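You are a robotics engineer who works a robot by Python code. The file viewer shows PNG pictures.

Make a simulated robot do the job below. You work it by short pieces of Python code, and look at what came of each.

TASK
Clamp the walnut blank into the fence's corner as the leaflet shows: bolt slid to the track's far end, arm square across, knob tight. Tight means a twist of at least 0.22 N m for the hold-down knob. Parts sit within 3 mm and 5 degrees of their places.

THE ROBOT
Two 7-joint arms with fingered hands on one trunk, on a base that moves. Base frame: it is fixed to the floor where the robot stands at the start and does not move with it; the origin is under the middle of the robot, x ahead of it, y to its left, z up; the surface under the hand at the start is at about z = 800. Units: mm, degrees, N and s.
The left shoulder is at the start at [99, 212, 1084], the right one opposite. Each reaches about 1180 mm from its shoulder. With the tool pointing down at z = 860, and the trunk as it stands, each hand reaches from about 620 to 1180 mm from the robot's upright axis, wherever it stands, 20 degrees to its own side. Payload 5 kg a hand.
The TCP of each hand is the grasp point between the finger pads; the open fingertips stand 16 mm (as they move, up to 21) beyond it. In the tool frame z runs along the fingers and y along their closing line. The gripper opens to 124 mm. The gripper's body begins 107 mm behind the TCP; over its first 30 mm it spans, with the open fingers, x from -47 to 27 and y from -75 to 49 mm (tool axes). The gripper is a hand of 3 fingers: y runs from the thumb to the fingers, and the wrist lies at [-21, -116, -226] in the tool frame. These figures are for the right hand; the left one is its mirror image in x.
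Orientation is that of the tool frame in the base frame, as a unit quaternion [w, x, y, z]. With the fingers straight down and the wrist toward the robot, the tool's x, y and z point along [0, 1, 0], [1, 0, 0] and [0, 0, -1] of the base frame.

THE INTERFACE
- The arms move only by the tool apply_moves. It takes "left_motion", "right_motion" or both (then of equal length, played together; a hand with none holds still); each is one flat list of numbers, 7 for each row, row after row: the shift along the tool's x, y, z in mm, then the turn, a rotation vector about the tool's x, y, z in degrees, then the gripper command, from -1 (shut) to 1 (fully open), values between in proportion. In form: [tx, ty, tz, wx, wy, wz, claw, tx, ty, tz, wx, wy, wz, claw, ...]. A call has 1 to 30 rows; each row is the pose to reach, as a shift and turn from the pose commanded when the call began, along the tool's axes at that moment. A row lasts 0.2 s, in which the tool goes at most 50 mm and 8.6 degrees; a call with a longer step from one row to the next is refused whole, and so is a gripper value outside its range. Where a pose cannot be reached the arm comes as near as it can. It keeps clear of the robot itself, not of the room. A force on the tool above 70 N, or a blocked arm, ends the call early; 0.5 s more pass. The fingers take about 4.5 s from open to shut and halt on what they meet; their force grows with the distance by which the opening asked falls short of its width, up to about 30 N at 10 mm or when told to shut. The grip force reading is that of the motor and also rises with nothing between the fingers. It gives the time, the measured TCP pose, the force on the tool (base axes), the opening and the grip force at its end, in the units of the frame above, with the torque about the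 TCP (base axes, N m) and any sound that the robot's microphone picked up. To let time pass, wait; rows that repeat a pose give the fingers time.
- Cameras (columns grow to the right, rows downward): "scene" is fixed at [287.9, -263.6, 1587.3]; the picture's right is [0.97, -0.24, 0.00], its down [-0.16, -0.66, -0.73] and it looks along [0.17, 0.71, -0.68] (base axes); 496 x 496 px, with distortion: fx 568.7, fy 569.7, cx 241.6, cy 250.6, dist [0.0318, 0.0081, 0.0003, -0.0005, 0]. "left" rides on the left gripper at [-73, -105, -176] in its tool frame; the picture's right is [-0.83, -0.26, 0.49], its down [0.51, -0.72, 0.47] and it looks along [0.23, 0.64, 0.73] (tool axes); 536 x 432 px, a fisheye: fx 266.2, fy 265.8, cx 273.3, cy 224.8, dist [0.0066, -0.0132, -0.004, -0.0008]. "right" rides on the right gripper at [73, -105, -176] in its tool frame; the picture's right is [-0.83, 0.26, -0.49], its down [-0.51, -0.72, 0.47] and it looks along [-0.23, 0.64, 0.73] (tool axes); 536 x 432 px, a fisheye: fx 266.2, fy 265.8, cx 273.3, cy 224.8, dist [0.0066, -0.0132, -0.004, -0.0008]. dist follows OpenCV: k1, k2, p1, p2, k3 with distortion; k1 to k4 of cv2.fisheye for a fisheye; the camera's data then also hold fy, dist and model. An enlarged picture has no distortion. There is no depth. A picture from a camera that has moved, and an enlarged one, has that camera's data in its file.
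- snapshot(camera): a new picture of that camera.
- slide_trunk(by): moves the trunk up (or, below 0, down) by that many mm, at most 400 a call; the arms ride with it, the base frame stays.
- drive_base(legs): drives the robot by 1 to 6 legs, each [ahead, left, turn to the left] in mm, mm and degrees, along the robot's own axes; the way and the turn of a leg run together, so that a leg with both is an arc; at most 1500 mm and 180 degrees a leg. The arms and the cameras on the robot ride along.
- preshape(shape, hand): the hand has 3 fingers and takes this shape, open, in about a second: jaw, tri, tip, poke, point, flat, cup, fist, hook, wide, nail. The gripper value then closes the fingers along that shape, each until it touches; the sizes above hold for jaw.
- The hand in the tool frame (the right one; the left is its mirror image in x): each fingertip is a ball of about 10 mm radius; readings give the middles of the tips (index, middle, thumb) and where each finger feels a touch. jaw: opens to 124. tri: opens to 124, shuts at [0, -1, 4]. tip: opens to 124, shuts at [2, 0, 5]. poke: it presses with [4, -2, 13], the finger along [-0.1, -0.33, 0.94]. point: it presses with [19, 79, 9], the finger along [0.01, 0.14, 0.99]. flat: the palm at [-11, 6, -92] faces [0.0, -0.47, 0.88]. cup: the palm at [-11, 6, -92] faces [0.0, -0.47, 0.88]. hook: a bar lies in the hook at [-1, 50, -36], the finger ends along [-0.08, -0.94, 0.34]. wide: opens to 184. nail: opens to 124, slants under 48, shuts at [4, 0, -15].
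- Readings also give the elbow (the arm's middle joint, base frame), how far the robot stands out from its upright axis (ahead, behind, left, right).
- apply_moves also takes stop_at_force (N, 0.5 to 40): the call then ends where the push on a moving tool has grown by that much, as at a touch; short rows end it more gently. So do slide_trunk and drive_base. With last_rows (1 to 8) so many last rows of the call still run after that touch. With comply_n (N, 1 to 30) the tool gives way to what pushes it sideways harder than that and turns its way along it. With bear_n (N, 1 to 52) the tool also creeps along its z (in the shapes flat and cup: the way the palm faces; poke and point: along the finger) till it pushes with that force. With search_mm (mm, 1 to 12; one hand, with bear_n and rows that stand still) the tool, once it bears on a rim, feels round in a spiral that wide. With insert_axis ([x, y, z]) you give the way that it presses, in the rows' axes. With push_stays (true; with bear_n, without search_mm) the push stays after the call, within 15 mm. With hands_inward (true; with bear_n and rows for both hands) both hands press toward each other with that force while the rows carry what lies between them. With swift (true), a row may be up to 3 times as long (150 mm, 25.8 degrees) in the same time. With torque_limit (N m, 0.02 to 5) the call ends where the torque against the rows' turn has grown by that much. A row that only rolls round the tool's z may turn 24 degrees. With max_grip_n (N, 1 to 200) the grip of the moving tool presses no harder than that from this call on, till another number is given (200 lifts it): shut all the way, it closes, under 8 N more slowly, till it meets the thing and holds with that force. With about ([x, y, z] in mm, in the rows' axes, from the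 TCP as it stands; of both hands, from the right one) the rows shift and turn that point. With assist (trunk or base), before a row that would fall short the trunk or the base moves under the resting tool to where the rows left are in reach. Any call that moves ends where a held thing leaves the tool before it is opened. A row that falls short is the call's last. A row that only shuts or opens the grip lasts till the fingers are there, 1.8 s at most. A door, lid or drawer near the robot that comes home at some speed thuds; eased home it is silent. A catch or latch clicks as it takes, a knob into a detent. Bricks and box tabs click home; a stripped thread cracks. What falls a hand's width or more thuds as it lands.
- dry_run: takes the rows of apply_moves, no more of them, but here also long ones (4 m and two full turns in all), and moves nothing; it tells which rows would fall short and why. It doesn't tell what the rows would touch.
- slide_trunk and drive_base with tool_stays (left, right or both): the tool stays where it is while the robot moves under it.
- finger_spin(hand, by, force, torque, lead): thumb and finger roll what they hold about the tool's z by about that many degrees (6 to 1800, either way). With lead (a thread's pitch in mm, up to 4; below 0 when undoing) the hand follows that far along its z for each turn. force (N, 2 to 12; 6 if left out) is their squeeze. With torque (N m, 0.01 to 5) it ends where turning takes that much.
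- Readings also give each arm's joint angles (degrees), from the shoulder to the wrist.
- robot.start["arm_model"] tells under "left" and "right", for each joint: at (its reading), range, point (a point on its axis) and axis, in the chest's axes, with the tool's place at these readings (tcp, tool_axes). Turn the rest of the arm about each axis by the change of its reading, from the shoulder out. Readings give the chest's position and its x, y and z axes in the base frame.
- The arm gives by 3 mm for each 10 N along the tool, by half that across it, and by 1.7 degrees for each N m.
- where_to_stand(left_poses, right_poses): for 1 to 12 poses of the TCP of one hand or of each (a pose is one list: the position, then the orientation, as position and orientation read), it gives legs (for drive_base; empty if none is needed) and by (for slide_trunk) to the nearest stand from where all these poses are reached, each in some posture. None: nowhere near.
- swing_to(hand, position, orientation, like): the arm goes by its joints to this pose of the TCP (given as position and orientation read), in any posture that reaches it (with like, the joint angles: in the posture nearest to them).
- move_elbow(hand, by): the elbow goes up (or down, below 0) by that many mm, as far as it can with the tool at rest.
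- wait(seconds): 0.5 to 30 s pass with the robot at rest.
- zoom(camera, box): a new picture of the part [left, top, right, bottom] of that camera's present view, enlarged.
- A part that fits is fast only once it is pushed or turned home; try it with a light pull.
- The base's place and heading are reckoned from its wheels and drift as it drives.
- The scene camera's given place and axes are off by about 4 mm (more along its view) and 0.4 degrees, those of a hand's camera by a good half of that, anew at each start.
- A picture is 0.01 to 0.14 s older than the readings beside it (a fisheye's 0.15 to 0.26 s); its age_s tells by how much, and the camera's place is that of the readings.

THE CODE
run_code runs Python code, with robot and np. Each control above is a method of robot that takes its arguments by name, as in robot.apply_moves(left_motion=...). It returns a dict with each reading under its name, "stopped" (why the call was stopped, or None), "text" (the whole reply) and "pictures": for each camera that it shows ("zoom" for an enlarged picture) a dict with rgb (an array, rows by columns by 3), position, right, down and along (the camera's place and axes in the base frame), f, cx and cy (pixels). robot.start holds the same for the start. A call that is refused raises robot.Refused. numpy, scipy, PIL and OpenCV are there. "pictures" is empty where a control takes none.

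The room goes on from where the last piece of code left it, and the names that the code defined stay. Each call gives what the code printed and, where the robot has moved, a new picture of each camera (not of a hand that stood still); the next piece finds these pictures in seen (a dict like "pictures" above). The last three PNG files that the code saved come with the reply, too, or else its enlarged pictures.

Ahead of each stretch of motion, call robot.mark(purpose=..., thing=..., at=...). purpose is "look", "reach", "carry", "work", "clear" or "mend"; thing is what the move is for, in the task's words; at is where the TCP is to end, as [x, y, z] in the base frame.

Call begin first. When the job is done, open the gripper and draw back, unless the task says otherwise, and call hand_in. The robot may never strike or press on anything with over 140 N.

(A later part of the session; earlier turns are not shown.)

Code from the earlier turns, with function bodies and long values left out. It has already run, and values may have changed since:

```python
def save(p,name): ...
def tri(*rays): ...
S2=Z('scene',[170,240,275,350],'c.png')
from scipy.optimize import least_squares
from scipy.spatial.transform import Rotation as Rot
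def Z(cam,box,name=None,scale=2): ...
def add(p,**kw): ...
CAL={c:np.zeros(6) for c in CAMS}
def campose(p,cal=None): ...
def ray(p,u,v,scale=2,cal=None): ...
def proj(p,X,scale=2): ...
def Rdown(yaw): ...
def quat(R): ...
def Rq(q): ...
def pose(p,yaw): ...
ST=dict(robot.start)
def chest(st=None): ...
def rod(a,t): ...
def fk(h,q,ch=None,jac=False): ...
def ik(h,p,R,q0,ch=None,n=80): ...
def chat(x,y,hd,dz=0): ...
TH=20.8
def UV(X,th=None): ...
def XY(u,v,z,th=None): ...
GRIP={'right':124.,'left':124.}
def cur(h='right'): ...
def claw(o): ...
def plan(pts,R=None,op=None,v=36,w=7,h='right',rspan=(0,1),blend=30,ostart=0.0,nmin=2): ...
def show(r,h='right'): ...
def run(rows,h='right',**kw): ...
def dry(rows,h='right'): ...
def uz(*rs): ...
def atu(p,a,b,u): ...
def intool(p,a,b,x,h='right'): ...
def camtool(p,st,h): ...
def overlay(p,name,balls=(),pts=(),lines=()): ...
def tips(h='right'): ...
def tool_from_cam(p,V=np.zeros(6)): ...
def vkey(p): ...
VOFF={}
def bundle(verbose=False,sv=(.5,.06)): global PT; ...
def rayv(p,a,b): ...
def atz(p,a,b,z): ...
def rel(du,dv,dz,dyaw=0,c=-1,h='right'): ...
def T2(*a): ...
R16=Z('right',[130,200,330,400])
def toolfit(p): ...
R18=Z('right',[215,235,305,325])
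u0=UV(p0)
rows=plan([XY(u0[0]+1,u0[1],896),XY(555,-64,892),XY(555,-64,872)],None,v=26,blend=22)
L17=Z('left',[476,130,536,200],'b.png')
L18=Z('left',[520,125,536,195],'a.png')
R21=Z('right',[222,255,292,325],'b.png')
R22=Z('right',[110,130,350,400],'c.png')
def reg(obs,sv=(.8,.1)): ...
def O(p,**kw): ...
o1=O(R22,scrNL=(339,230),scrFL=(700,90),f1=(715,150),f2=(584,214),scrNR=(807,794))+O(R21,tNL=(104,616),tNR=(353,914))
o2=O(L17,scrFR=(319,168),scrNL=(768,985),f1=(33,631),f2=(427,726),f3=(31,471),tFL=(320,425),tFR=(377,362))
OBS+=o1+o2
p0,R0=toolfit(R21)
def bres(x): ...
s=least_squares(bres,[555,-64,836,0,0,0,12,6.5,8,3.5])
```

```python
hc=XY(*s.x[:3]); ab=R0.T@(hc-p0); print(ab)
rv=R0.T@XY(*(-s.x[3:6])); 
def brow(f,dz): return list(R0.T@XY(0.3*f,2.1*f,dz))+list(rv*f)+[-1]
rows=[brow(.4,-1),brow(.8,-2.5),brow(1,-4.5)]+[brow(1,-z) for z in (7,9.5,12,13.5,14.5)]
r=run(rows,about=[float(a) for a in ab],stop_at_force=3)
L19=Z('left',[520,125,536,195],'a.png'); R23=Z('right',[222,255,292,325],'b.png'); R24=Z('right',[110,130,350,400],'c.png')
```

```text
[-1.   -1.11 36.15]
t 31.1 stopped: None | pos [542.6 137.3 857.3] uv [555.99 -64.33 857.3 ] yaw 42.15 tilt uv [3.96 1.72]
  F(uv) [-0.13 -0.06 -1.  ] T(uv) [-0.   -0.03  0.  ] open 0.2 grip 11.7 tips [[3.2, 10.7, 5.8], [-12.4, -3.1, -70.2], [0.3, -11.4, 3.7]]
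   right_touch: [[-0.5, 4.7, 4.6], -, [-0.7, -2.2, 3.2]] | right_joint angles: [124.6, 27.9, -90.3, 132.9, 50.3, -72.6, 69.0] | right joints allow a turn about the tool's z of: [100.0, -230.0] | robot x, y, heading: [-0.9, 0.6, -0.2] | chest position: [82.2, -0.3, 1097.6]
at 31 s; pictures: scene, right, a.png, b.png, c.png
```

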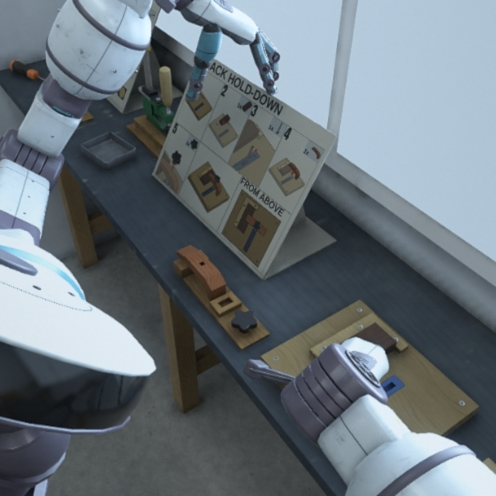

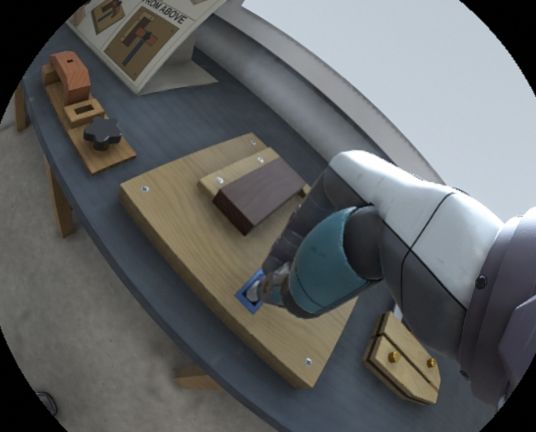

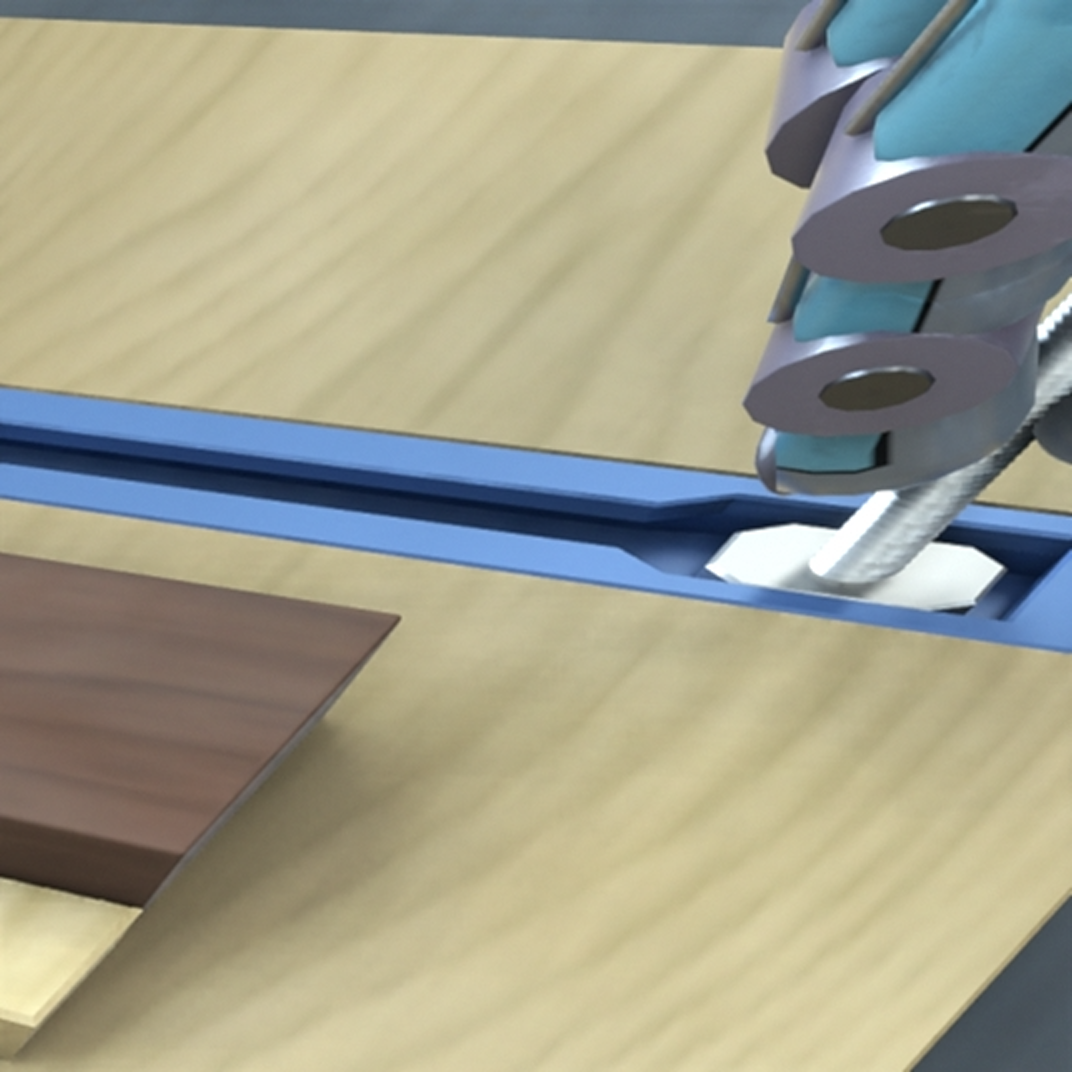

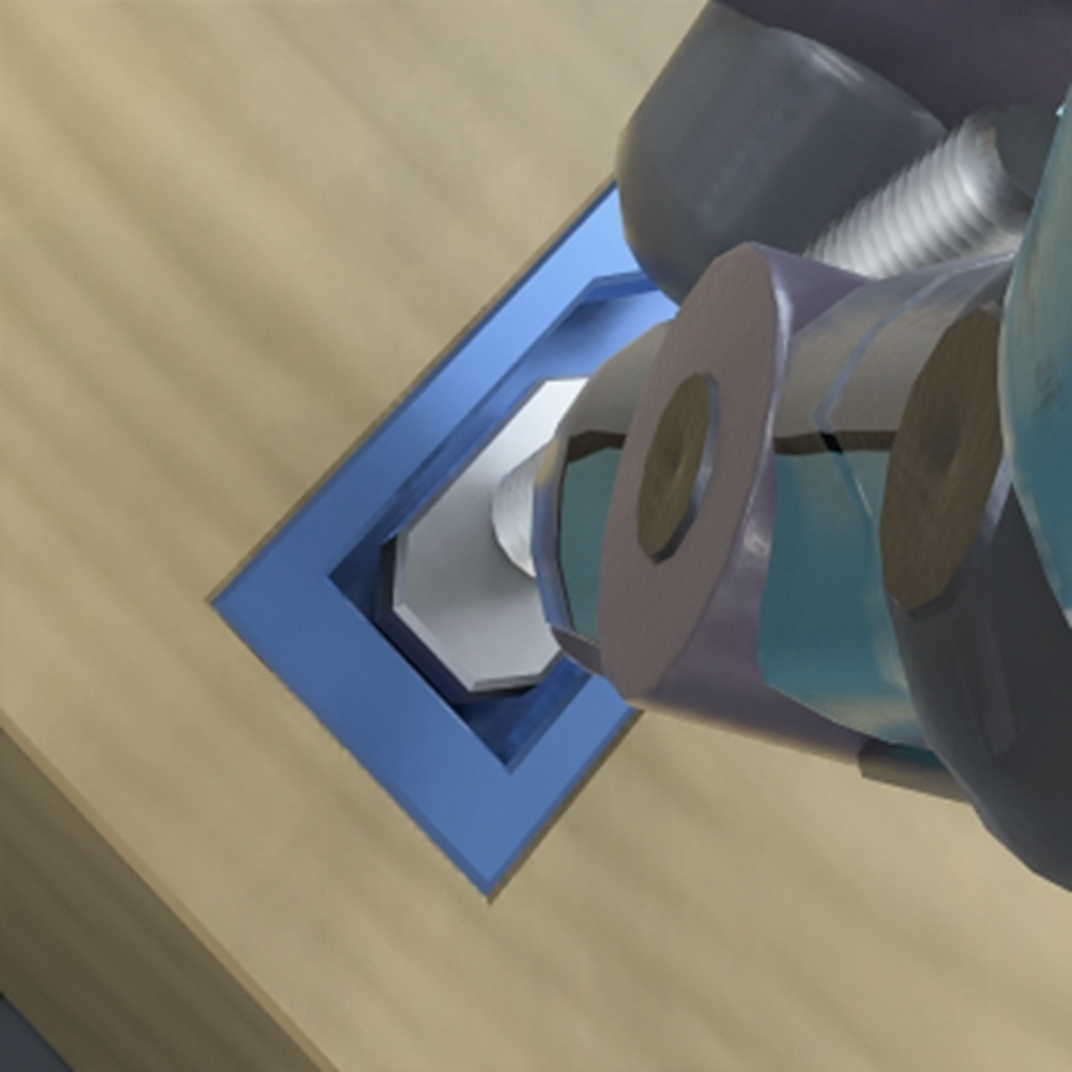

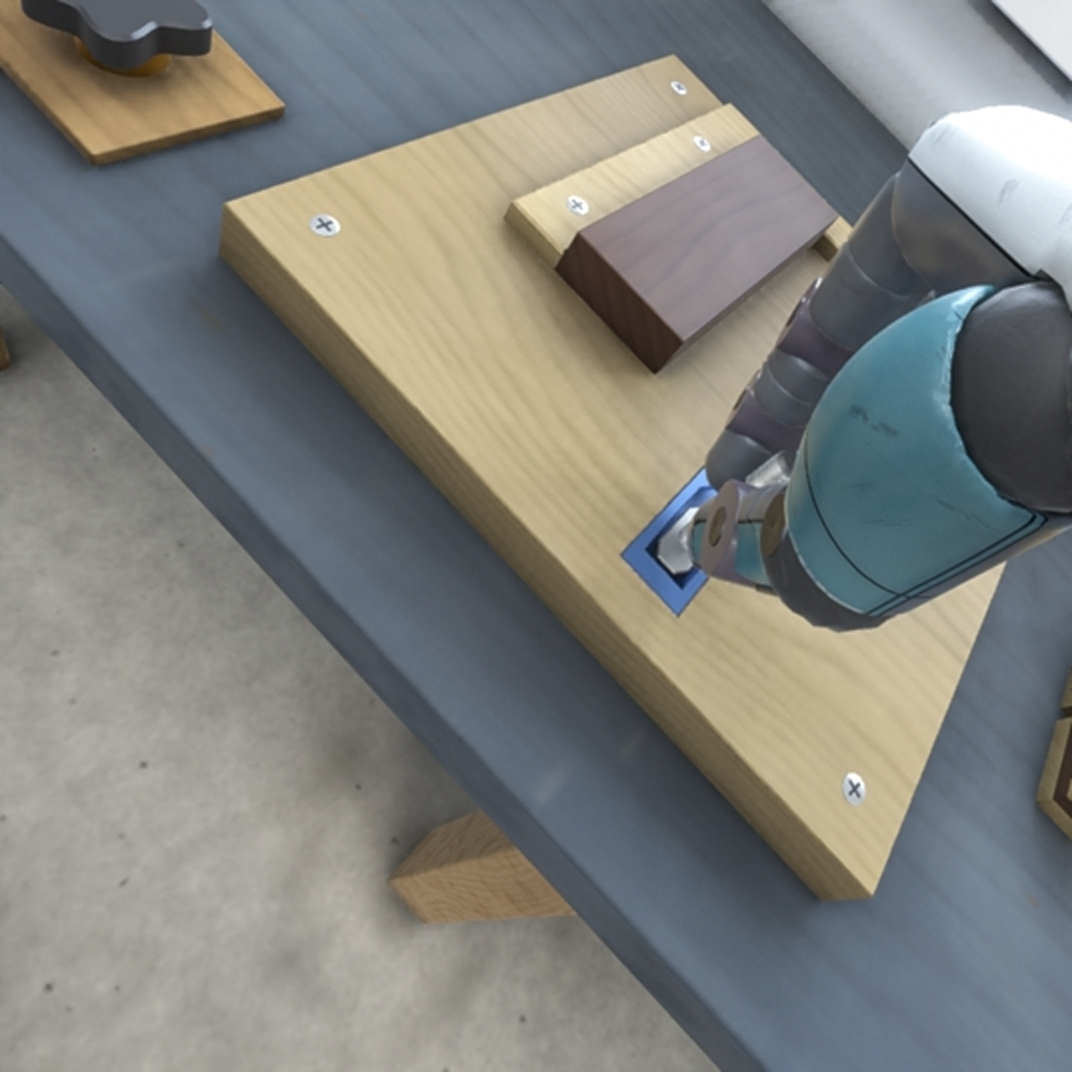

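```python
L19['ep']=2
o1=O(R24,scrNL=(324,225),scrFL=(679,88),f1=(702,143),f2=(577,205),scrNR=(854,789))+O(R23,tNL=(211,601),tNR=(489,899)); reg(o1); OBS+=o1
def atv(p,a,b,v):
    o,d=rayv(p,a,b);o=UV(o);d=UV(d);return o+d*(v-o[1])/d[1]
print('lip top',atv(L18,400,478,-69.0),'lip under',atv(L18,400,491,-68.8),'floor edge',atv(L18,800,543,-72.4),atv(L18,1030,578,-72.4),'top edge',atv(L18,760,500,-72.4))
p1,R1_=toolfit(R23); print('head',UV(p1+R1_@ab),'tool',UV(p1))
print(T2((R23,394,608),(L19,972,602)),T2((R23,470,692),(L19,1005,568)),T2((R23,541,684),(L19,972,545)))
```

```text
reg right [ 1.04  0.13  0.75  0.03  0.07 -0.03] res [0.13 0.23 0.12 0.17 0.13 0.18 0.29]
lip top [602.77 -69.   823.14] lip under [601.81 -68.8  820.87] floor edge [562.67 -72.4  817.6 ] [542.17 -72.4  816.8 ] top edge [569.22 -72.4  824.26]
head [556.94 -64.6  821.39] tool [555.05 -64.27 857.51]
(array([545.16, -61.18, 821.66]), [0.24, 0.24]) (array([545.04, -68.2 , 821.53]), [0.2, 0.2]) (array([549.1 , -71.3 , 821.71]), [0.26, 0.26])
at 31 s; pictures: none, as the robot has not moved
```

```python
robot.mark(purpose='work',thing='bolt',at=[float(x) for x in XY(656,-64.3,855.5)])
rows=[rel(1,0.1,-0.8),rel(3,0.2,-1.5),rel(5,0.2,-2.0)]
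r=run(rows,stop_at_force=3)
L19=Z('left',[520,125,536,195],'a.png'); R23=Z('right',[222,255,292,325],'b.png'); L19['ep']=2
```

```text
t 32.5 stopped: stopped in row 3 (right hand): the force on the tool changed by as much as was asked; the commanded pose now lies on the row's line, as far along as the tool got | pos [544.9 139.1 855.3] uv [558.78 -63.46 855.3 ] yaw 42.15 tilt uv [3.96 1.72]
  F(uv) [ 0.64 -0.56  1.1 ] T(uv) [-0.03 -0.01  0.01] open 0.1 grip 12.1 tips [[3.2, 10.7, 5.8], [-12.4, -3.1, -70.2], [-0.8, -10.8, 4.1]]
   right_touch: [[-0.9, 3.8, 5.3], -, [-0.3, -2.7, 4.2]] | right_joint angles: [125.1, 27.7, -90.8, 132.5, 50.5, -72.0, 69.0] | right joints allow a turn about the tool's z of: [100.0, -230.0] | robot x, y, heading: [-0.9, 0.6, -0.2] | chest position: [82.3, -0.2, 1097.0] | stopped in row 3 (right hand): the force on the tool changed by as much as was asked; the commanded pose now lies on the row's line, as far along as the tool got
at 33 s; pictures: scene, right, a.png, b.png
```

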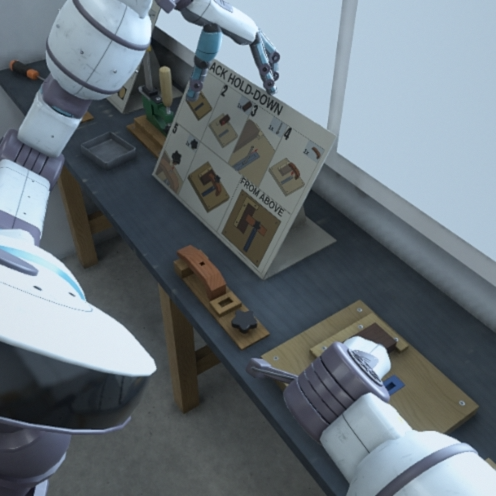

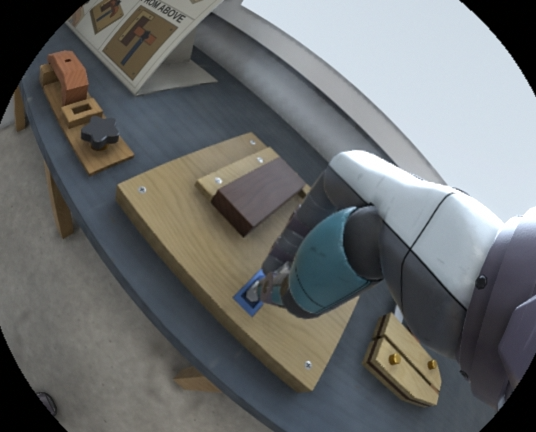

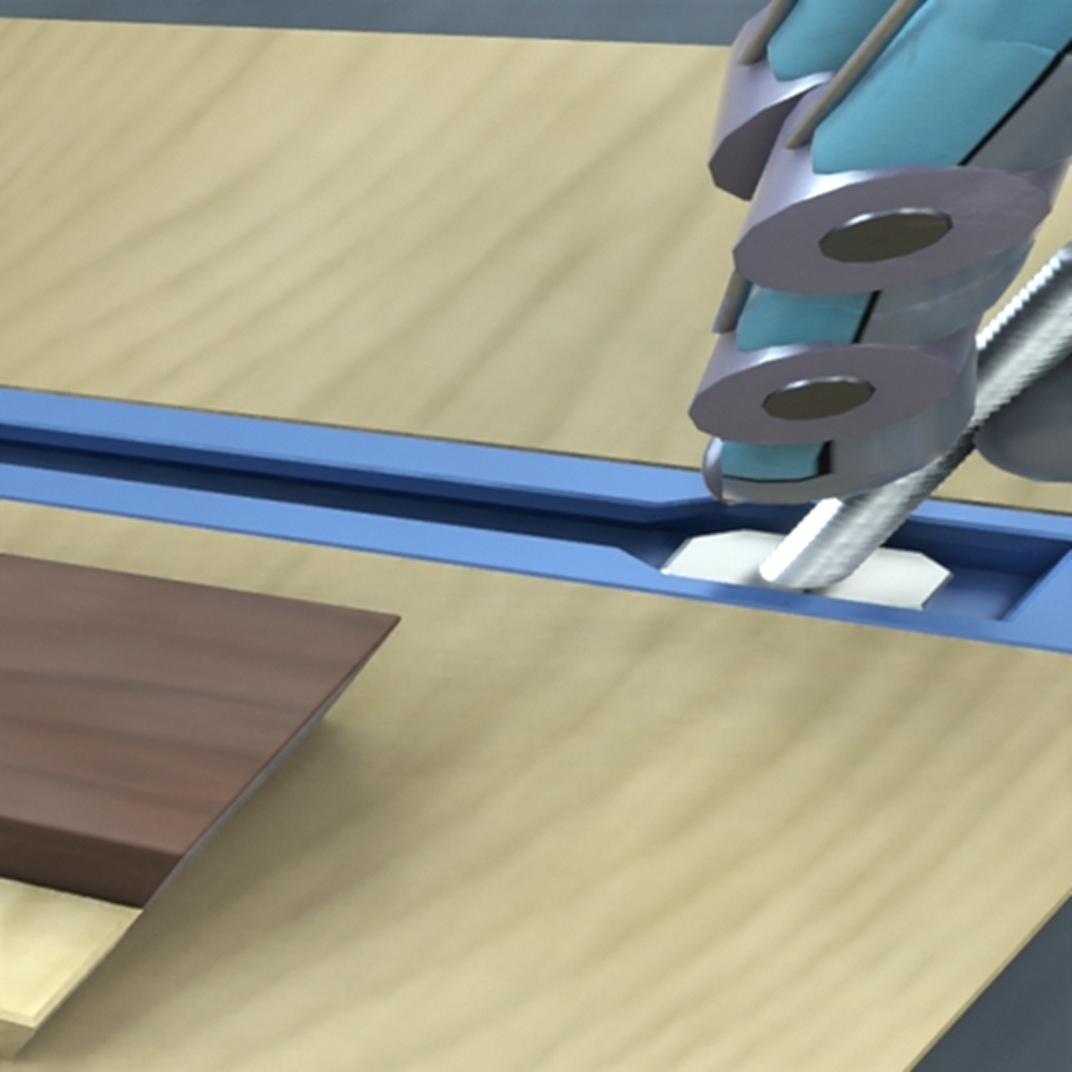

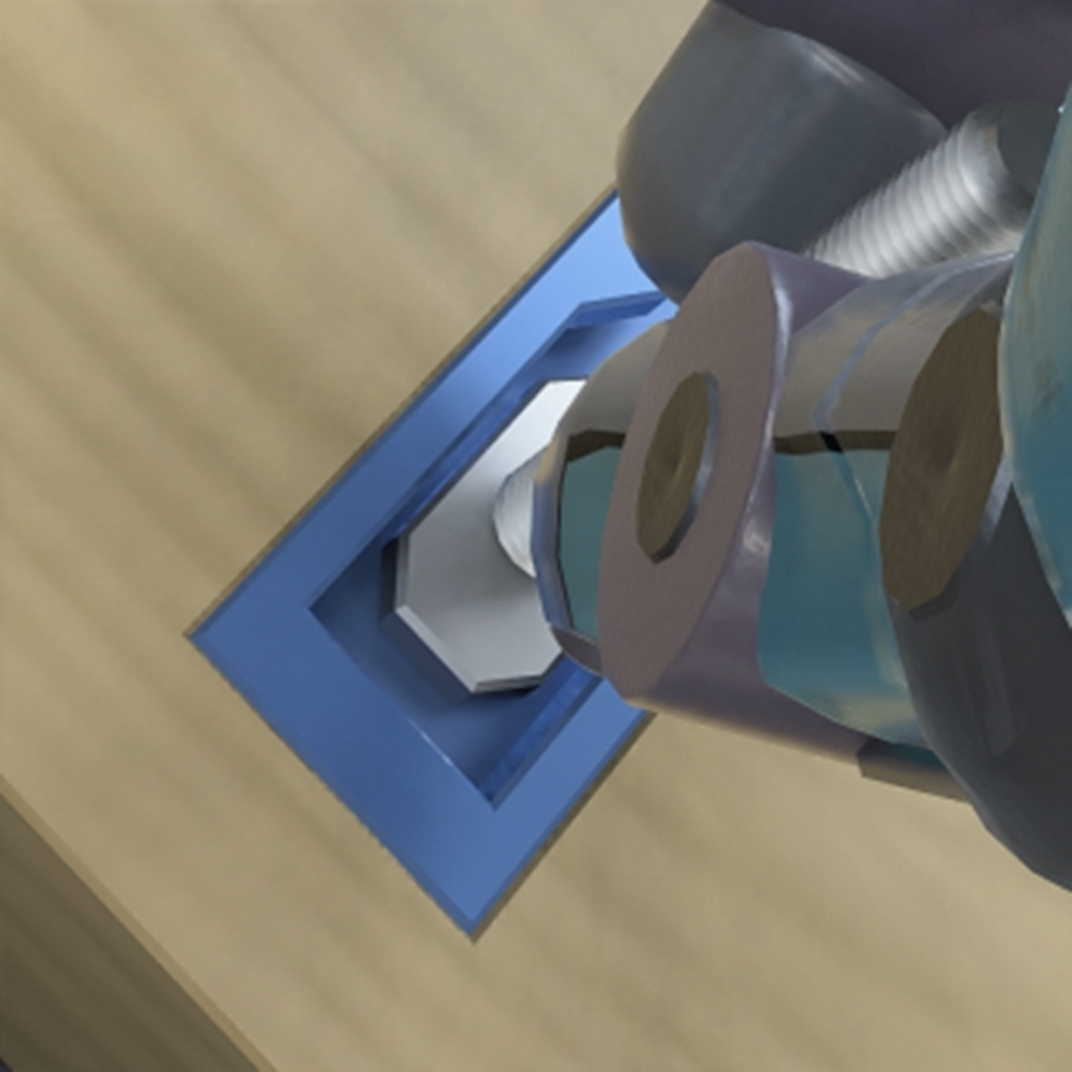

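```python
ds=[2,5]+list(range(10,91,5))+[93,95,96.5,97.5,98.5]
rows=[rel(d,0,0.5) for d in ds]
r=run(rows,stop_at_force=6)
L20=Z('left',[476,120,536,185],'a.png'); R25=Z('right',[212,245,302,335],'b.png'); R26=Z('right',[90,130,350,420],'c.png'); L20['ep']=3
```

```text
t 37.7 stopped: None | pos [636.1 172.2 856.4] uv [655.79 -64.91 856.4 ] yaw 42.14 tilt uv [3.96 1.88]
  F(uv) [-0.56 -0.64  0.6 ] T(uv) [-0.03  0.04 -0.01] open 0.1 grip 12.1 tips [[3.2, 10.7, 5.8], [-12.4, -3.1, -70.2], [1.4, -11.4, 4.2]]
   right_touch: [[0.2, 4.5, 5.8], -, [-0.2, -2.7, 3.9]] | right_joint angles: [125.4, 24.2, -90.4, 118.6, 54.1, -65.8, 60.0] | right joints allow a turn about the tool's z of: [120.0, -220.0] | robot x, y, heading: [-0.9, 0.6, -0.2] | chest position: [83.0, -0.3, 1094.9]
at 38 s; pictures: scene, right, a.png, b.png, c.png
```

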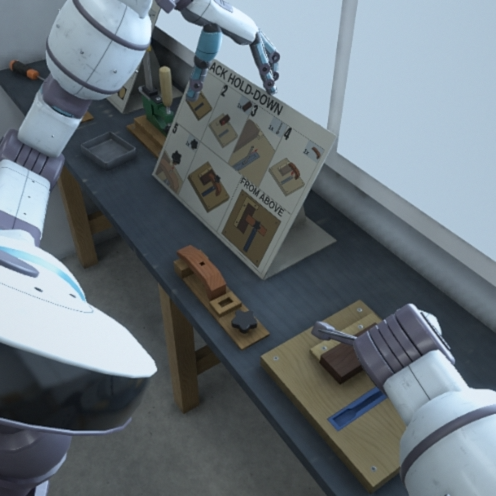

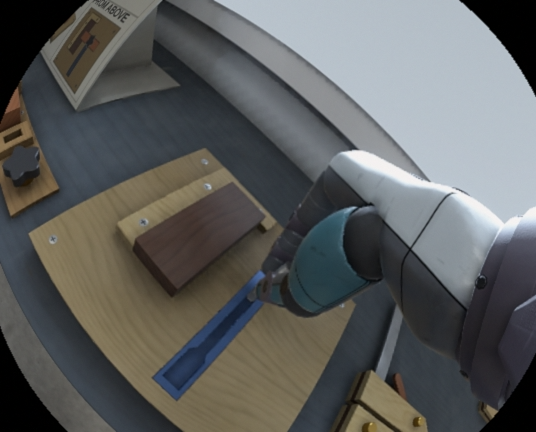

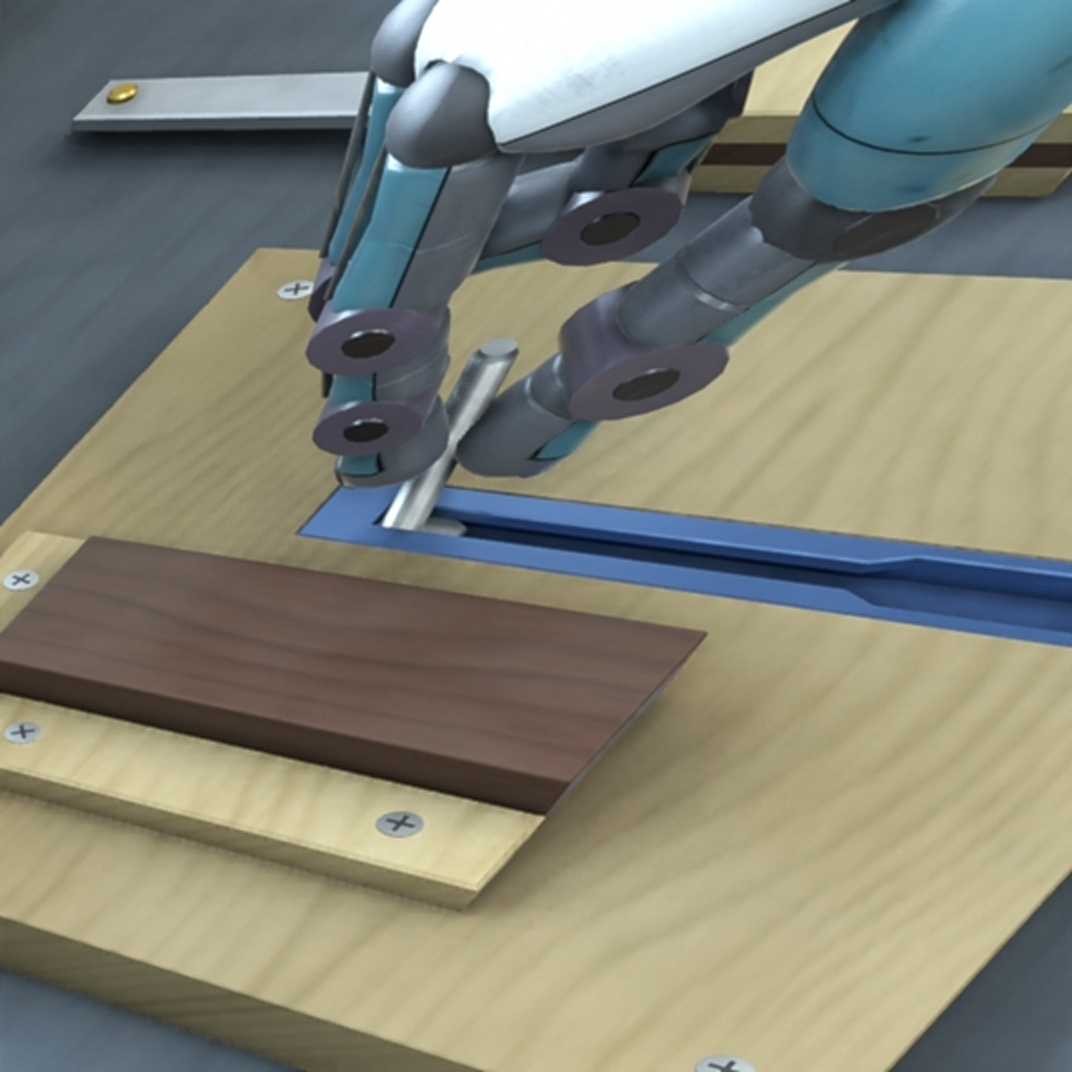

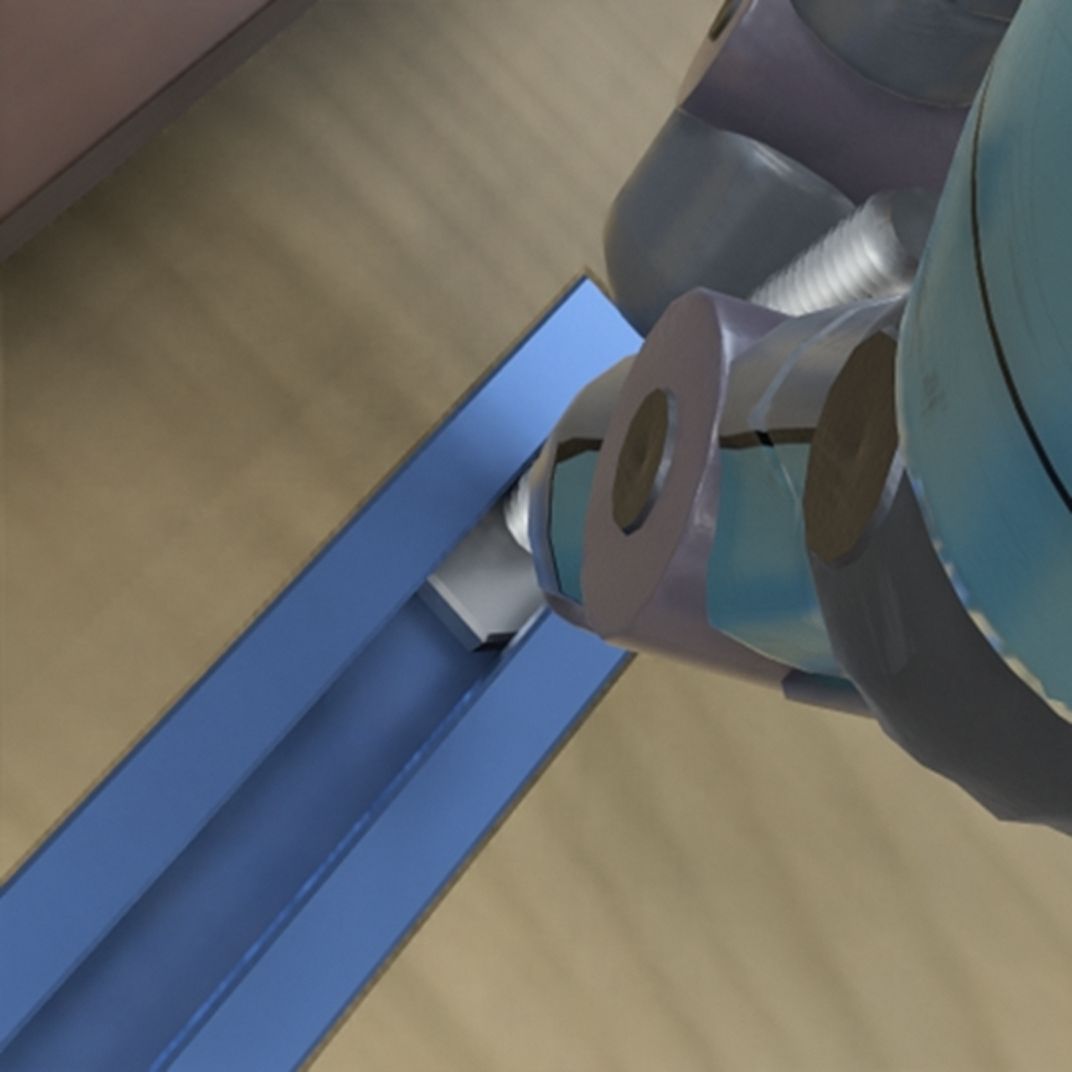

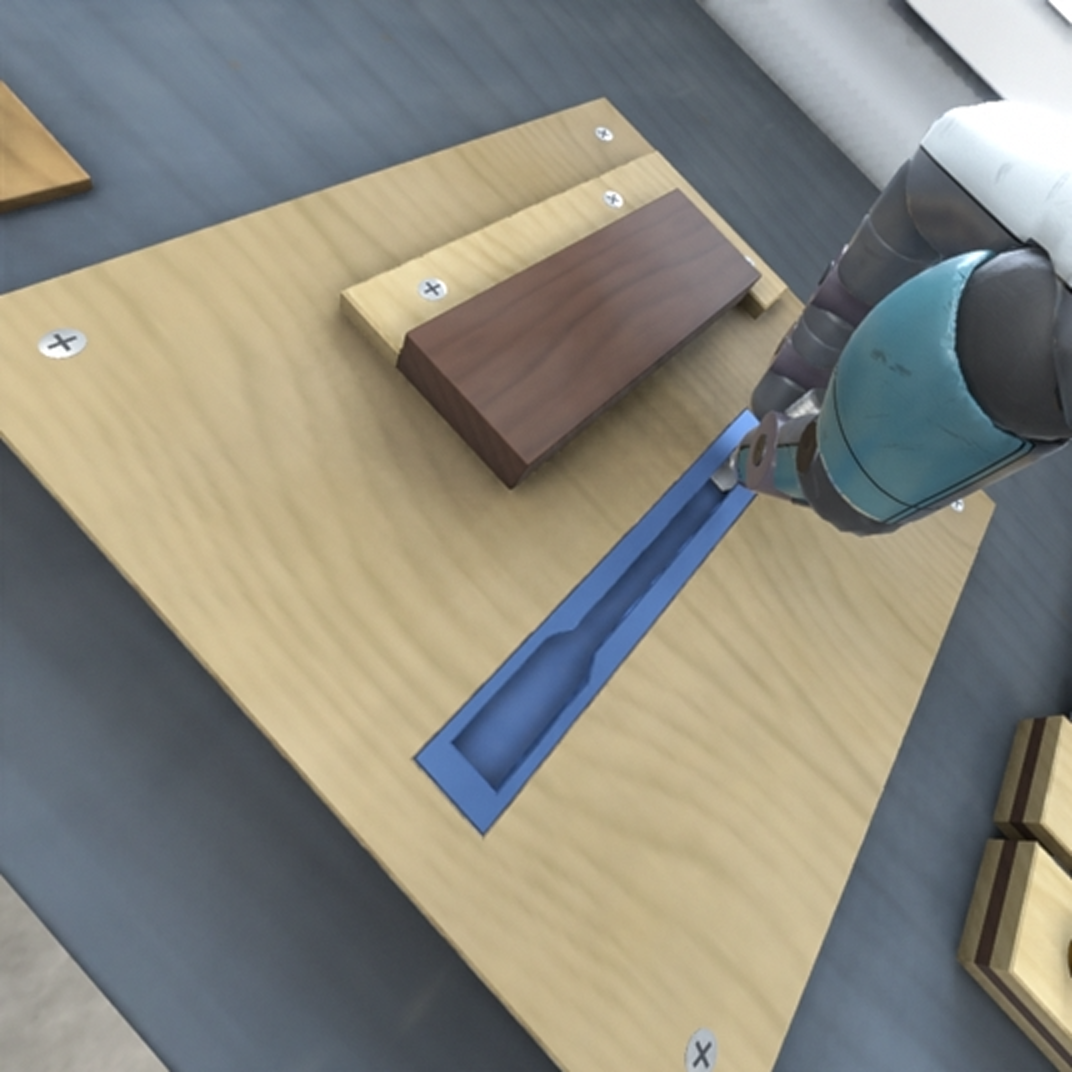

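```python
o1=O(R26,scrNL=(62,343),scrFL=(603,133),f1=(613,200),f2=(432,289),scrNR=(702,1054),tNL=(413,759),tNR=(484,835))+O(R25,tFL=(585,274)); reg(o1); OBS+=o1
o2=O(L20,scrFR=(295,289),f1=(22,732),f2=(400,824),f3=(21,579),tFL=(297,534)); reg(o2); OBS+=o2
p1,R1_=toolfit(R25); print('head',UV(p1+R1_@ab),'tool',UV(p1))
print('rear edge',UV(atz(R25,427,579,820.2)),UV(atz(R25,486,642,820.2)))
print('top',atv(L20,499,347,-64.4))
L21=Z('left',[498,135,524,161],'a.png'); L21['ep']=3
```

```text
reg right [-0.9   0.04 -0.63  0.03 -0.01 -0.01] res [0.23 0.3  0.4  0.15 0.11 0.1  0.25 0.21]
reg left [ 0.35 -0.29  0.18 -0.04  0.   -0.  ] res [0.17 0.11 0.11 0.14 0.27]
head [656.92 -64.39 819.75] tool [655.13 -64.13 855.88]
rear edge [644.39 -60.65 820.2 ] [644.36 -67.6  820.2 ]
top [656.34 -64.4  878.13]
at 38 s; pictures: a.png
```

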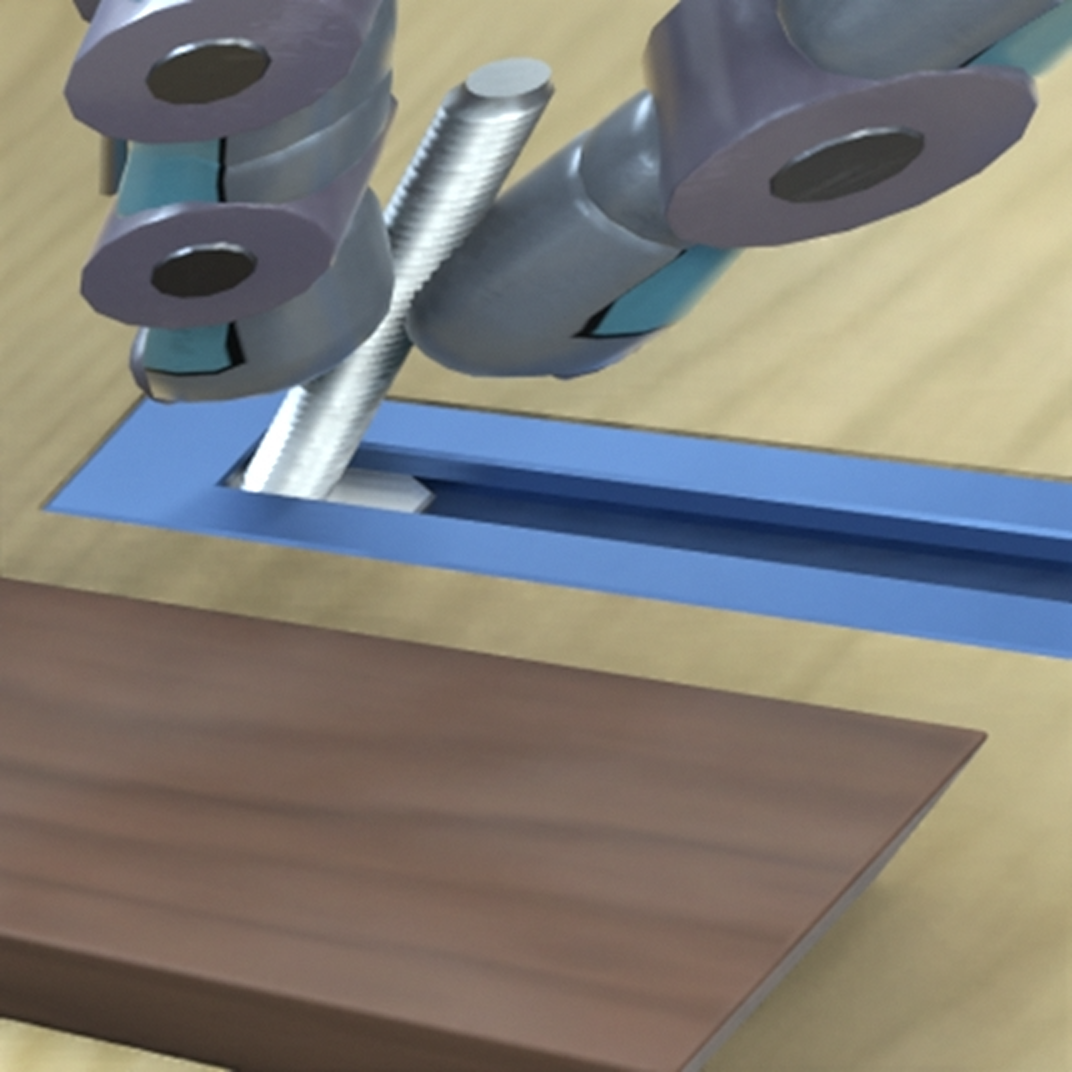

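```python
r=run([rel(0.6,0,0),rel(1.2,0,0)],stop_at_force=4)
L21=Z('left',[498,135,524,161],'a.png'); L21['ep']=3
```

```text
t 38.6 stopped: None | pos [638.1 173.4 857.1] uv [658.09 -64.49 857.1 ] yaw 42.15 tilt uv [3.88 1.8 ]
  F(uv) [-2.49  0.2   0.1 ] T(uv) [-0.01  0.04  0.  ] open 0.1 grip 11.9 tips [[3.2, 10.7, 5.8], [-12.4, -3.1, -70.2], [1.4, -11.4, 4.2]]
   right_touch: [[0.1, 3.5, 4.7], -, [-0.3, -2.2, 5.1]] | right_joint angles: [125.3, 24.2, -90.4, 118.3, 54.3, -65.7, 59.8] | right joints allow a turn about the tool's z of: [120.0, -220.0] | robot x, y, heading: [-0.9, 0.6, -0.2] | chest position: [82.9, -0.2, 1094.9]
at 39 s; pictures: scene, a.png
```

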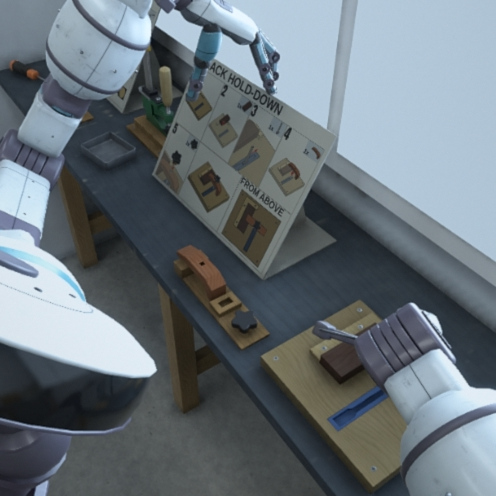

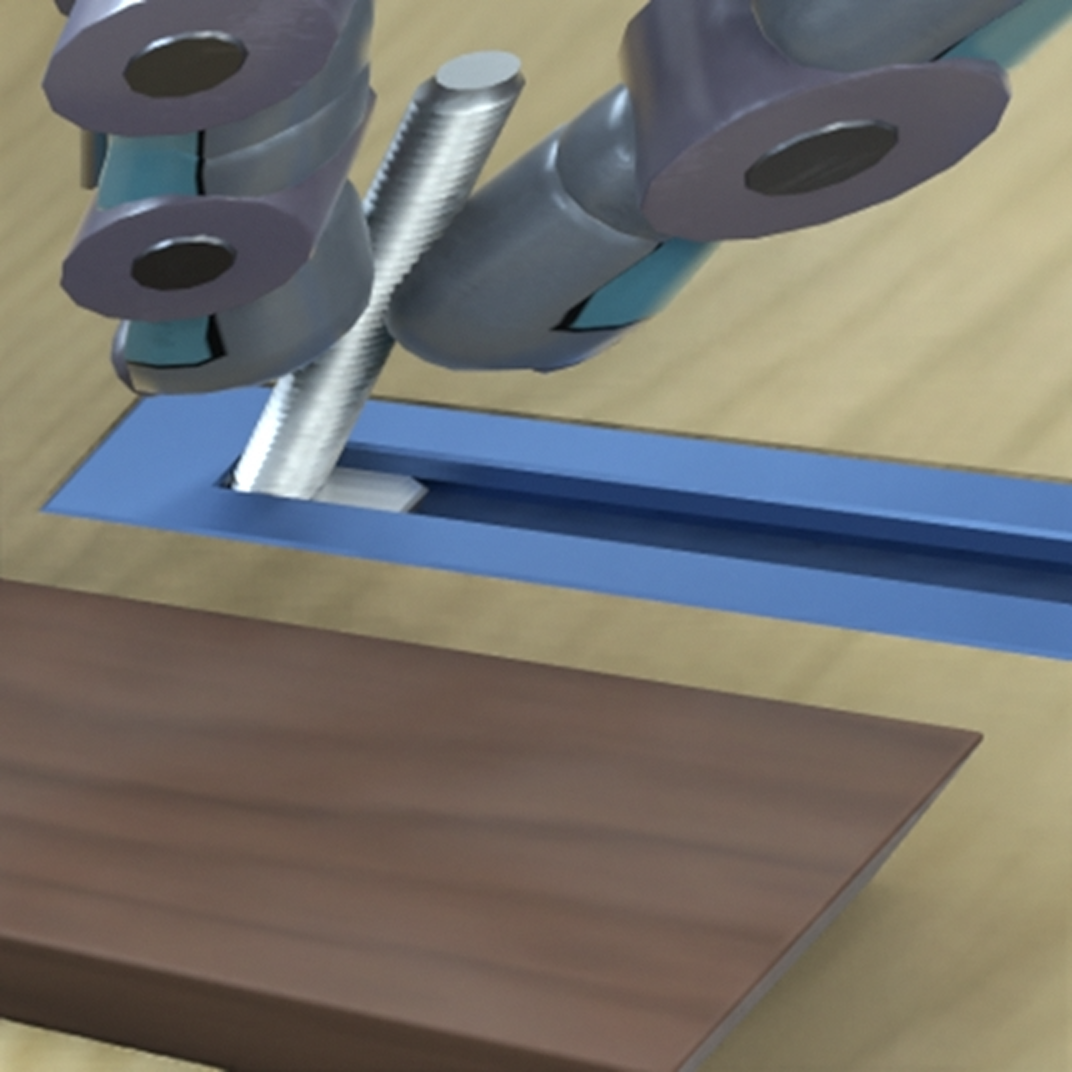

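```python
robot.mark(purpose='clear',thing='bolt',at=[float(x) for x in XY(650,-55,925)])
r=run([rel(-0.6,0,-0.3,0,claw(24))]+[rel(-0.6,0,-0.3,0,claw(24))]*2)
print()
for n,p,uv in [('heel top',R18,(338,425)),('heel bot out',R18,(183,555)),('heel bot in',R18,(63,410)),('under corner',R18,(96,190)),('top corner',R18,(230,147)),('under S2',S2,(331,402)),('under nose',S2,(135,177)),('nose tip bot',S2,(84,135)),('R16 under',R16,(503,295)),('R16 under2',R16,(297,42))]:
    o,d=rayv(p,*uv);o=UV(o);d=UV(d);print(n,o+d*(524.0-o[0])/d[0])
def Rlean(yaw,lean):
    return Rot.from_rotvec(np.radians(lean)*XY(1,0,0)).as_matrix()@Rdown(yaw)
for lean in (0,8,12,16,20,25):
    print(lean,UV(Rlean(20.8,lean)[:,2]),end=' ')
    for p in (XY(539.7,295,849),XY(539.7,295,910),XY(657,-77,930),XY(657,-77,867)):
        q,e,m,el=ik('right',p,Rlean(20.8,lean),ST['right_joint angles'],n=50); print(round(e,1),round(m,1),end=' | ')
    print()
```

```text
t 40.5 stopped: None | pos [637.6 173.3 856.4] uv [657.58 -64.41 856.4 ] yaw 42.14 tilt uv [3.96 1.88]
  F(uv) [0.7  0.16 0.3 ] T(uv) [0.04 0.   0.04] open 23.7 grip 0.0 tips [[1.8, 21.5, 4.5], [-13.4, -3.9, -57.1], [0.2, -22.9, 3.8]]
   right_mean force: [0.11, 0.11, -0.01] | right_joint angles: [125.3, 24.2, -90.4, 118.4, 54.1, -65.7, 59.8] | right joints allow a turn about the tool's z of: [120.0, -220.0] | robot x, y, heading: [-0.9, 0.6, -0.2] | chest position: [83.1, -0.2, 1094.9]

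heel top [524.   252.3  836.37]
heel bot out [524.   252.19 805.16]
heel bot in [524.   267.37 805.27]
under corner [524.   277.21 831.47]
top corner [524.   272.05 849.2 ]
under S2 [524.   276.55 832.05]
under nose [524.   354.91 832.21]
nose tip bot [524.   377.31 826.73]
R16 under [524.   277.08 832.28]
R16 under2 [524.   354.25 832.82]
0 [ 0.  0. -1.] 28.2 0.0 | 19.0 0.0 | 0.0 27.4 | 0.0 26.7 | 
8 [ 0.    0.14 -0.99] 0.0 1.7 | 0.0 2.2 | 0.0 26.3 | 0.0 25.6 | 
12 [ 0.    0.21 -0.98] 0.0 3.6 | 0.0 3.9 | 0.0 25.8 | 0.0 25.2 | 
16 [ 0.    0.28 -0.96] 0.0 5.4 | 0.0 5.6 | 0.0 25.3 | 0.0 24.9 | 
20 [ 0.    0.34 -0.94] 0.0 7.2 | 0.0 7.3 | 0.0 25.0 | 0.0 24.6 | 
25 [ 0.    0.42 -0.91] 0.0 9.5 | 0.0 9.3 | 0.0 24.6 | 0.0 24.4 |
at 41 s; pictures: scene, right
```

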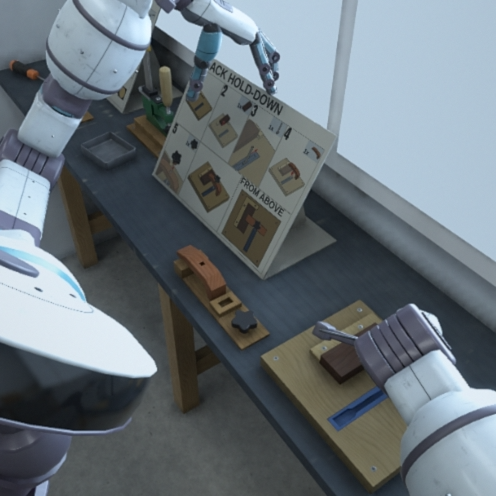

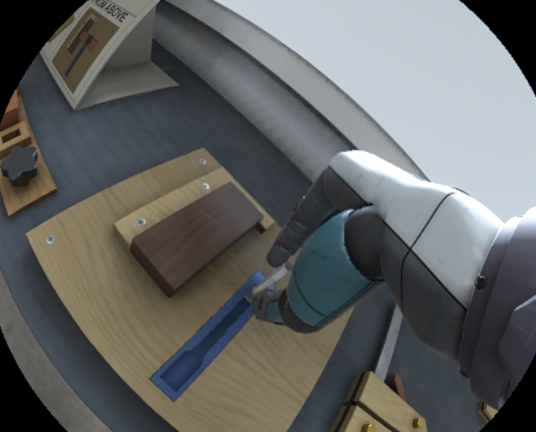

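```python
rows=plan([XY(657.6,-64.4,903),XY(648,-45,918)],Rlean(38,4),30,v=22,blend=8,rspan=(0.55,1))
r=run(rows)
robot.mark(purpose='reach',thing='arm',at=[float(x) for x in XY(540,295,847)])
r=robot.preshape(shape='jaw',hand='right'); GRIP['right']=124; show(r)
RA=Rlean(20.8,18)
rows=plan([XY(540,290,905),XY(540,294,847)],RA,52,v=26,blend=35,rspan=(0,.8)); print(len(rows)); dry(rows)
L22=Z('left',[470,120,536,190],'a.png'); L22['ep']=4; R27=Z('right',[100,180,330,400],'b.png')
```

```text
t 42.0 stopped: None | pos [622.7 187.4 917.1] uv [648.66 -45.94 917.1 ] yaw 37.87 tilt uv [-0.2   3.73]
  F(uv) [-0.37  1.   -1.3 ] T(uv) [ 0.02  0.02 -0.01] open 28.5 grip 0.0 tips [[2.4, 24.8, 4.6], [-13.4, -3.9, -57.1], [0.1, -26.1, 4.4]]
   right_joint angles: [129.3, 21.8, -86.1, 117.0, 63.5, -70.8, 63.2] | right joints allow a turn about the tool's z of: [120.0, -220.0] | robot x, y, heading: [-0.9, 0.6, -0.2] | chest position: [82.9, -0.4, 1095.4]
t 42.9 stopped: None | pos [622.7 187.2 915.6] uv [648.59 -46.13 915.6 ] yaw 37.97 tilt uv [-0.29  3.82]
  F(uv) [-0.98 -0.05  0.4 ] T(uv) [ 0.02 -0.02  0.01] open 115.1 grip 0.0 tips [[8.1, 71.4, 4.5], [-16.5, 62.9, 5.1], [-0.1, -70.9, 3.6]]
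   right_joint angles: [129.3, 21.8, -86.0, 116.9, 63.5, -70.8, 63.1] | robot x, y, heading: [-0.9, 0.6, -0.2] | chest position: [83.0, -0.2, 1095.4]
21
every row is in reach
right fingertips at the last pose, as now bent (base frame): [[464.0, 501.0, 848.0], [468.0, 479.0, 839.0], [333.0, 443.0, 846.0]]
at 44 s; pictures: scene, right, a.png, b.png
```

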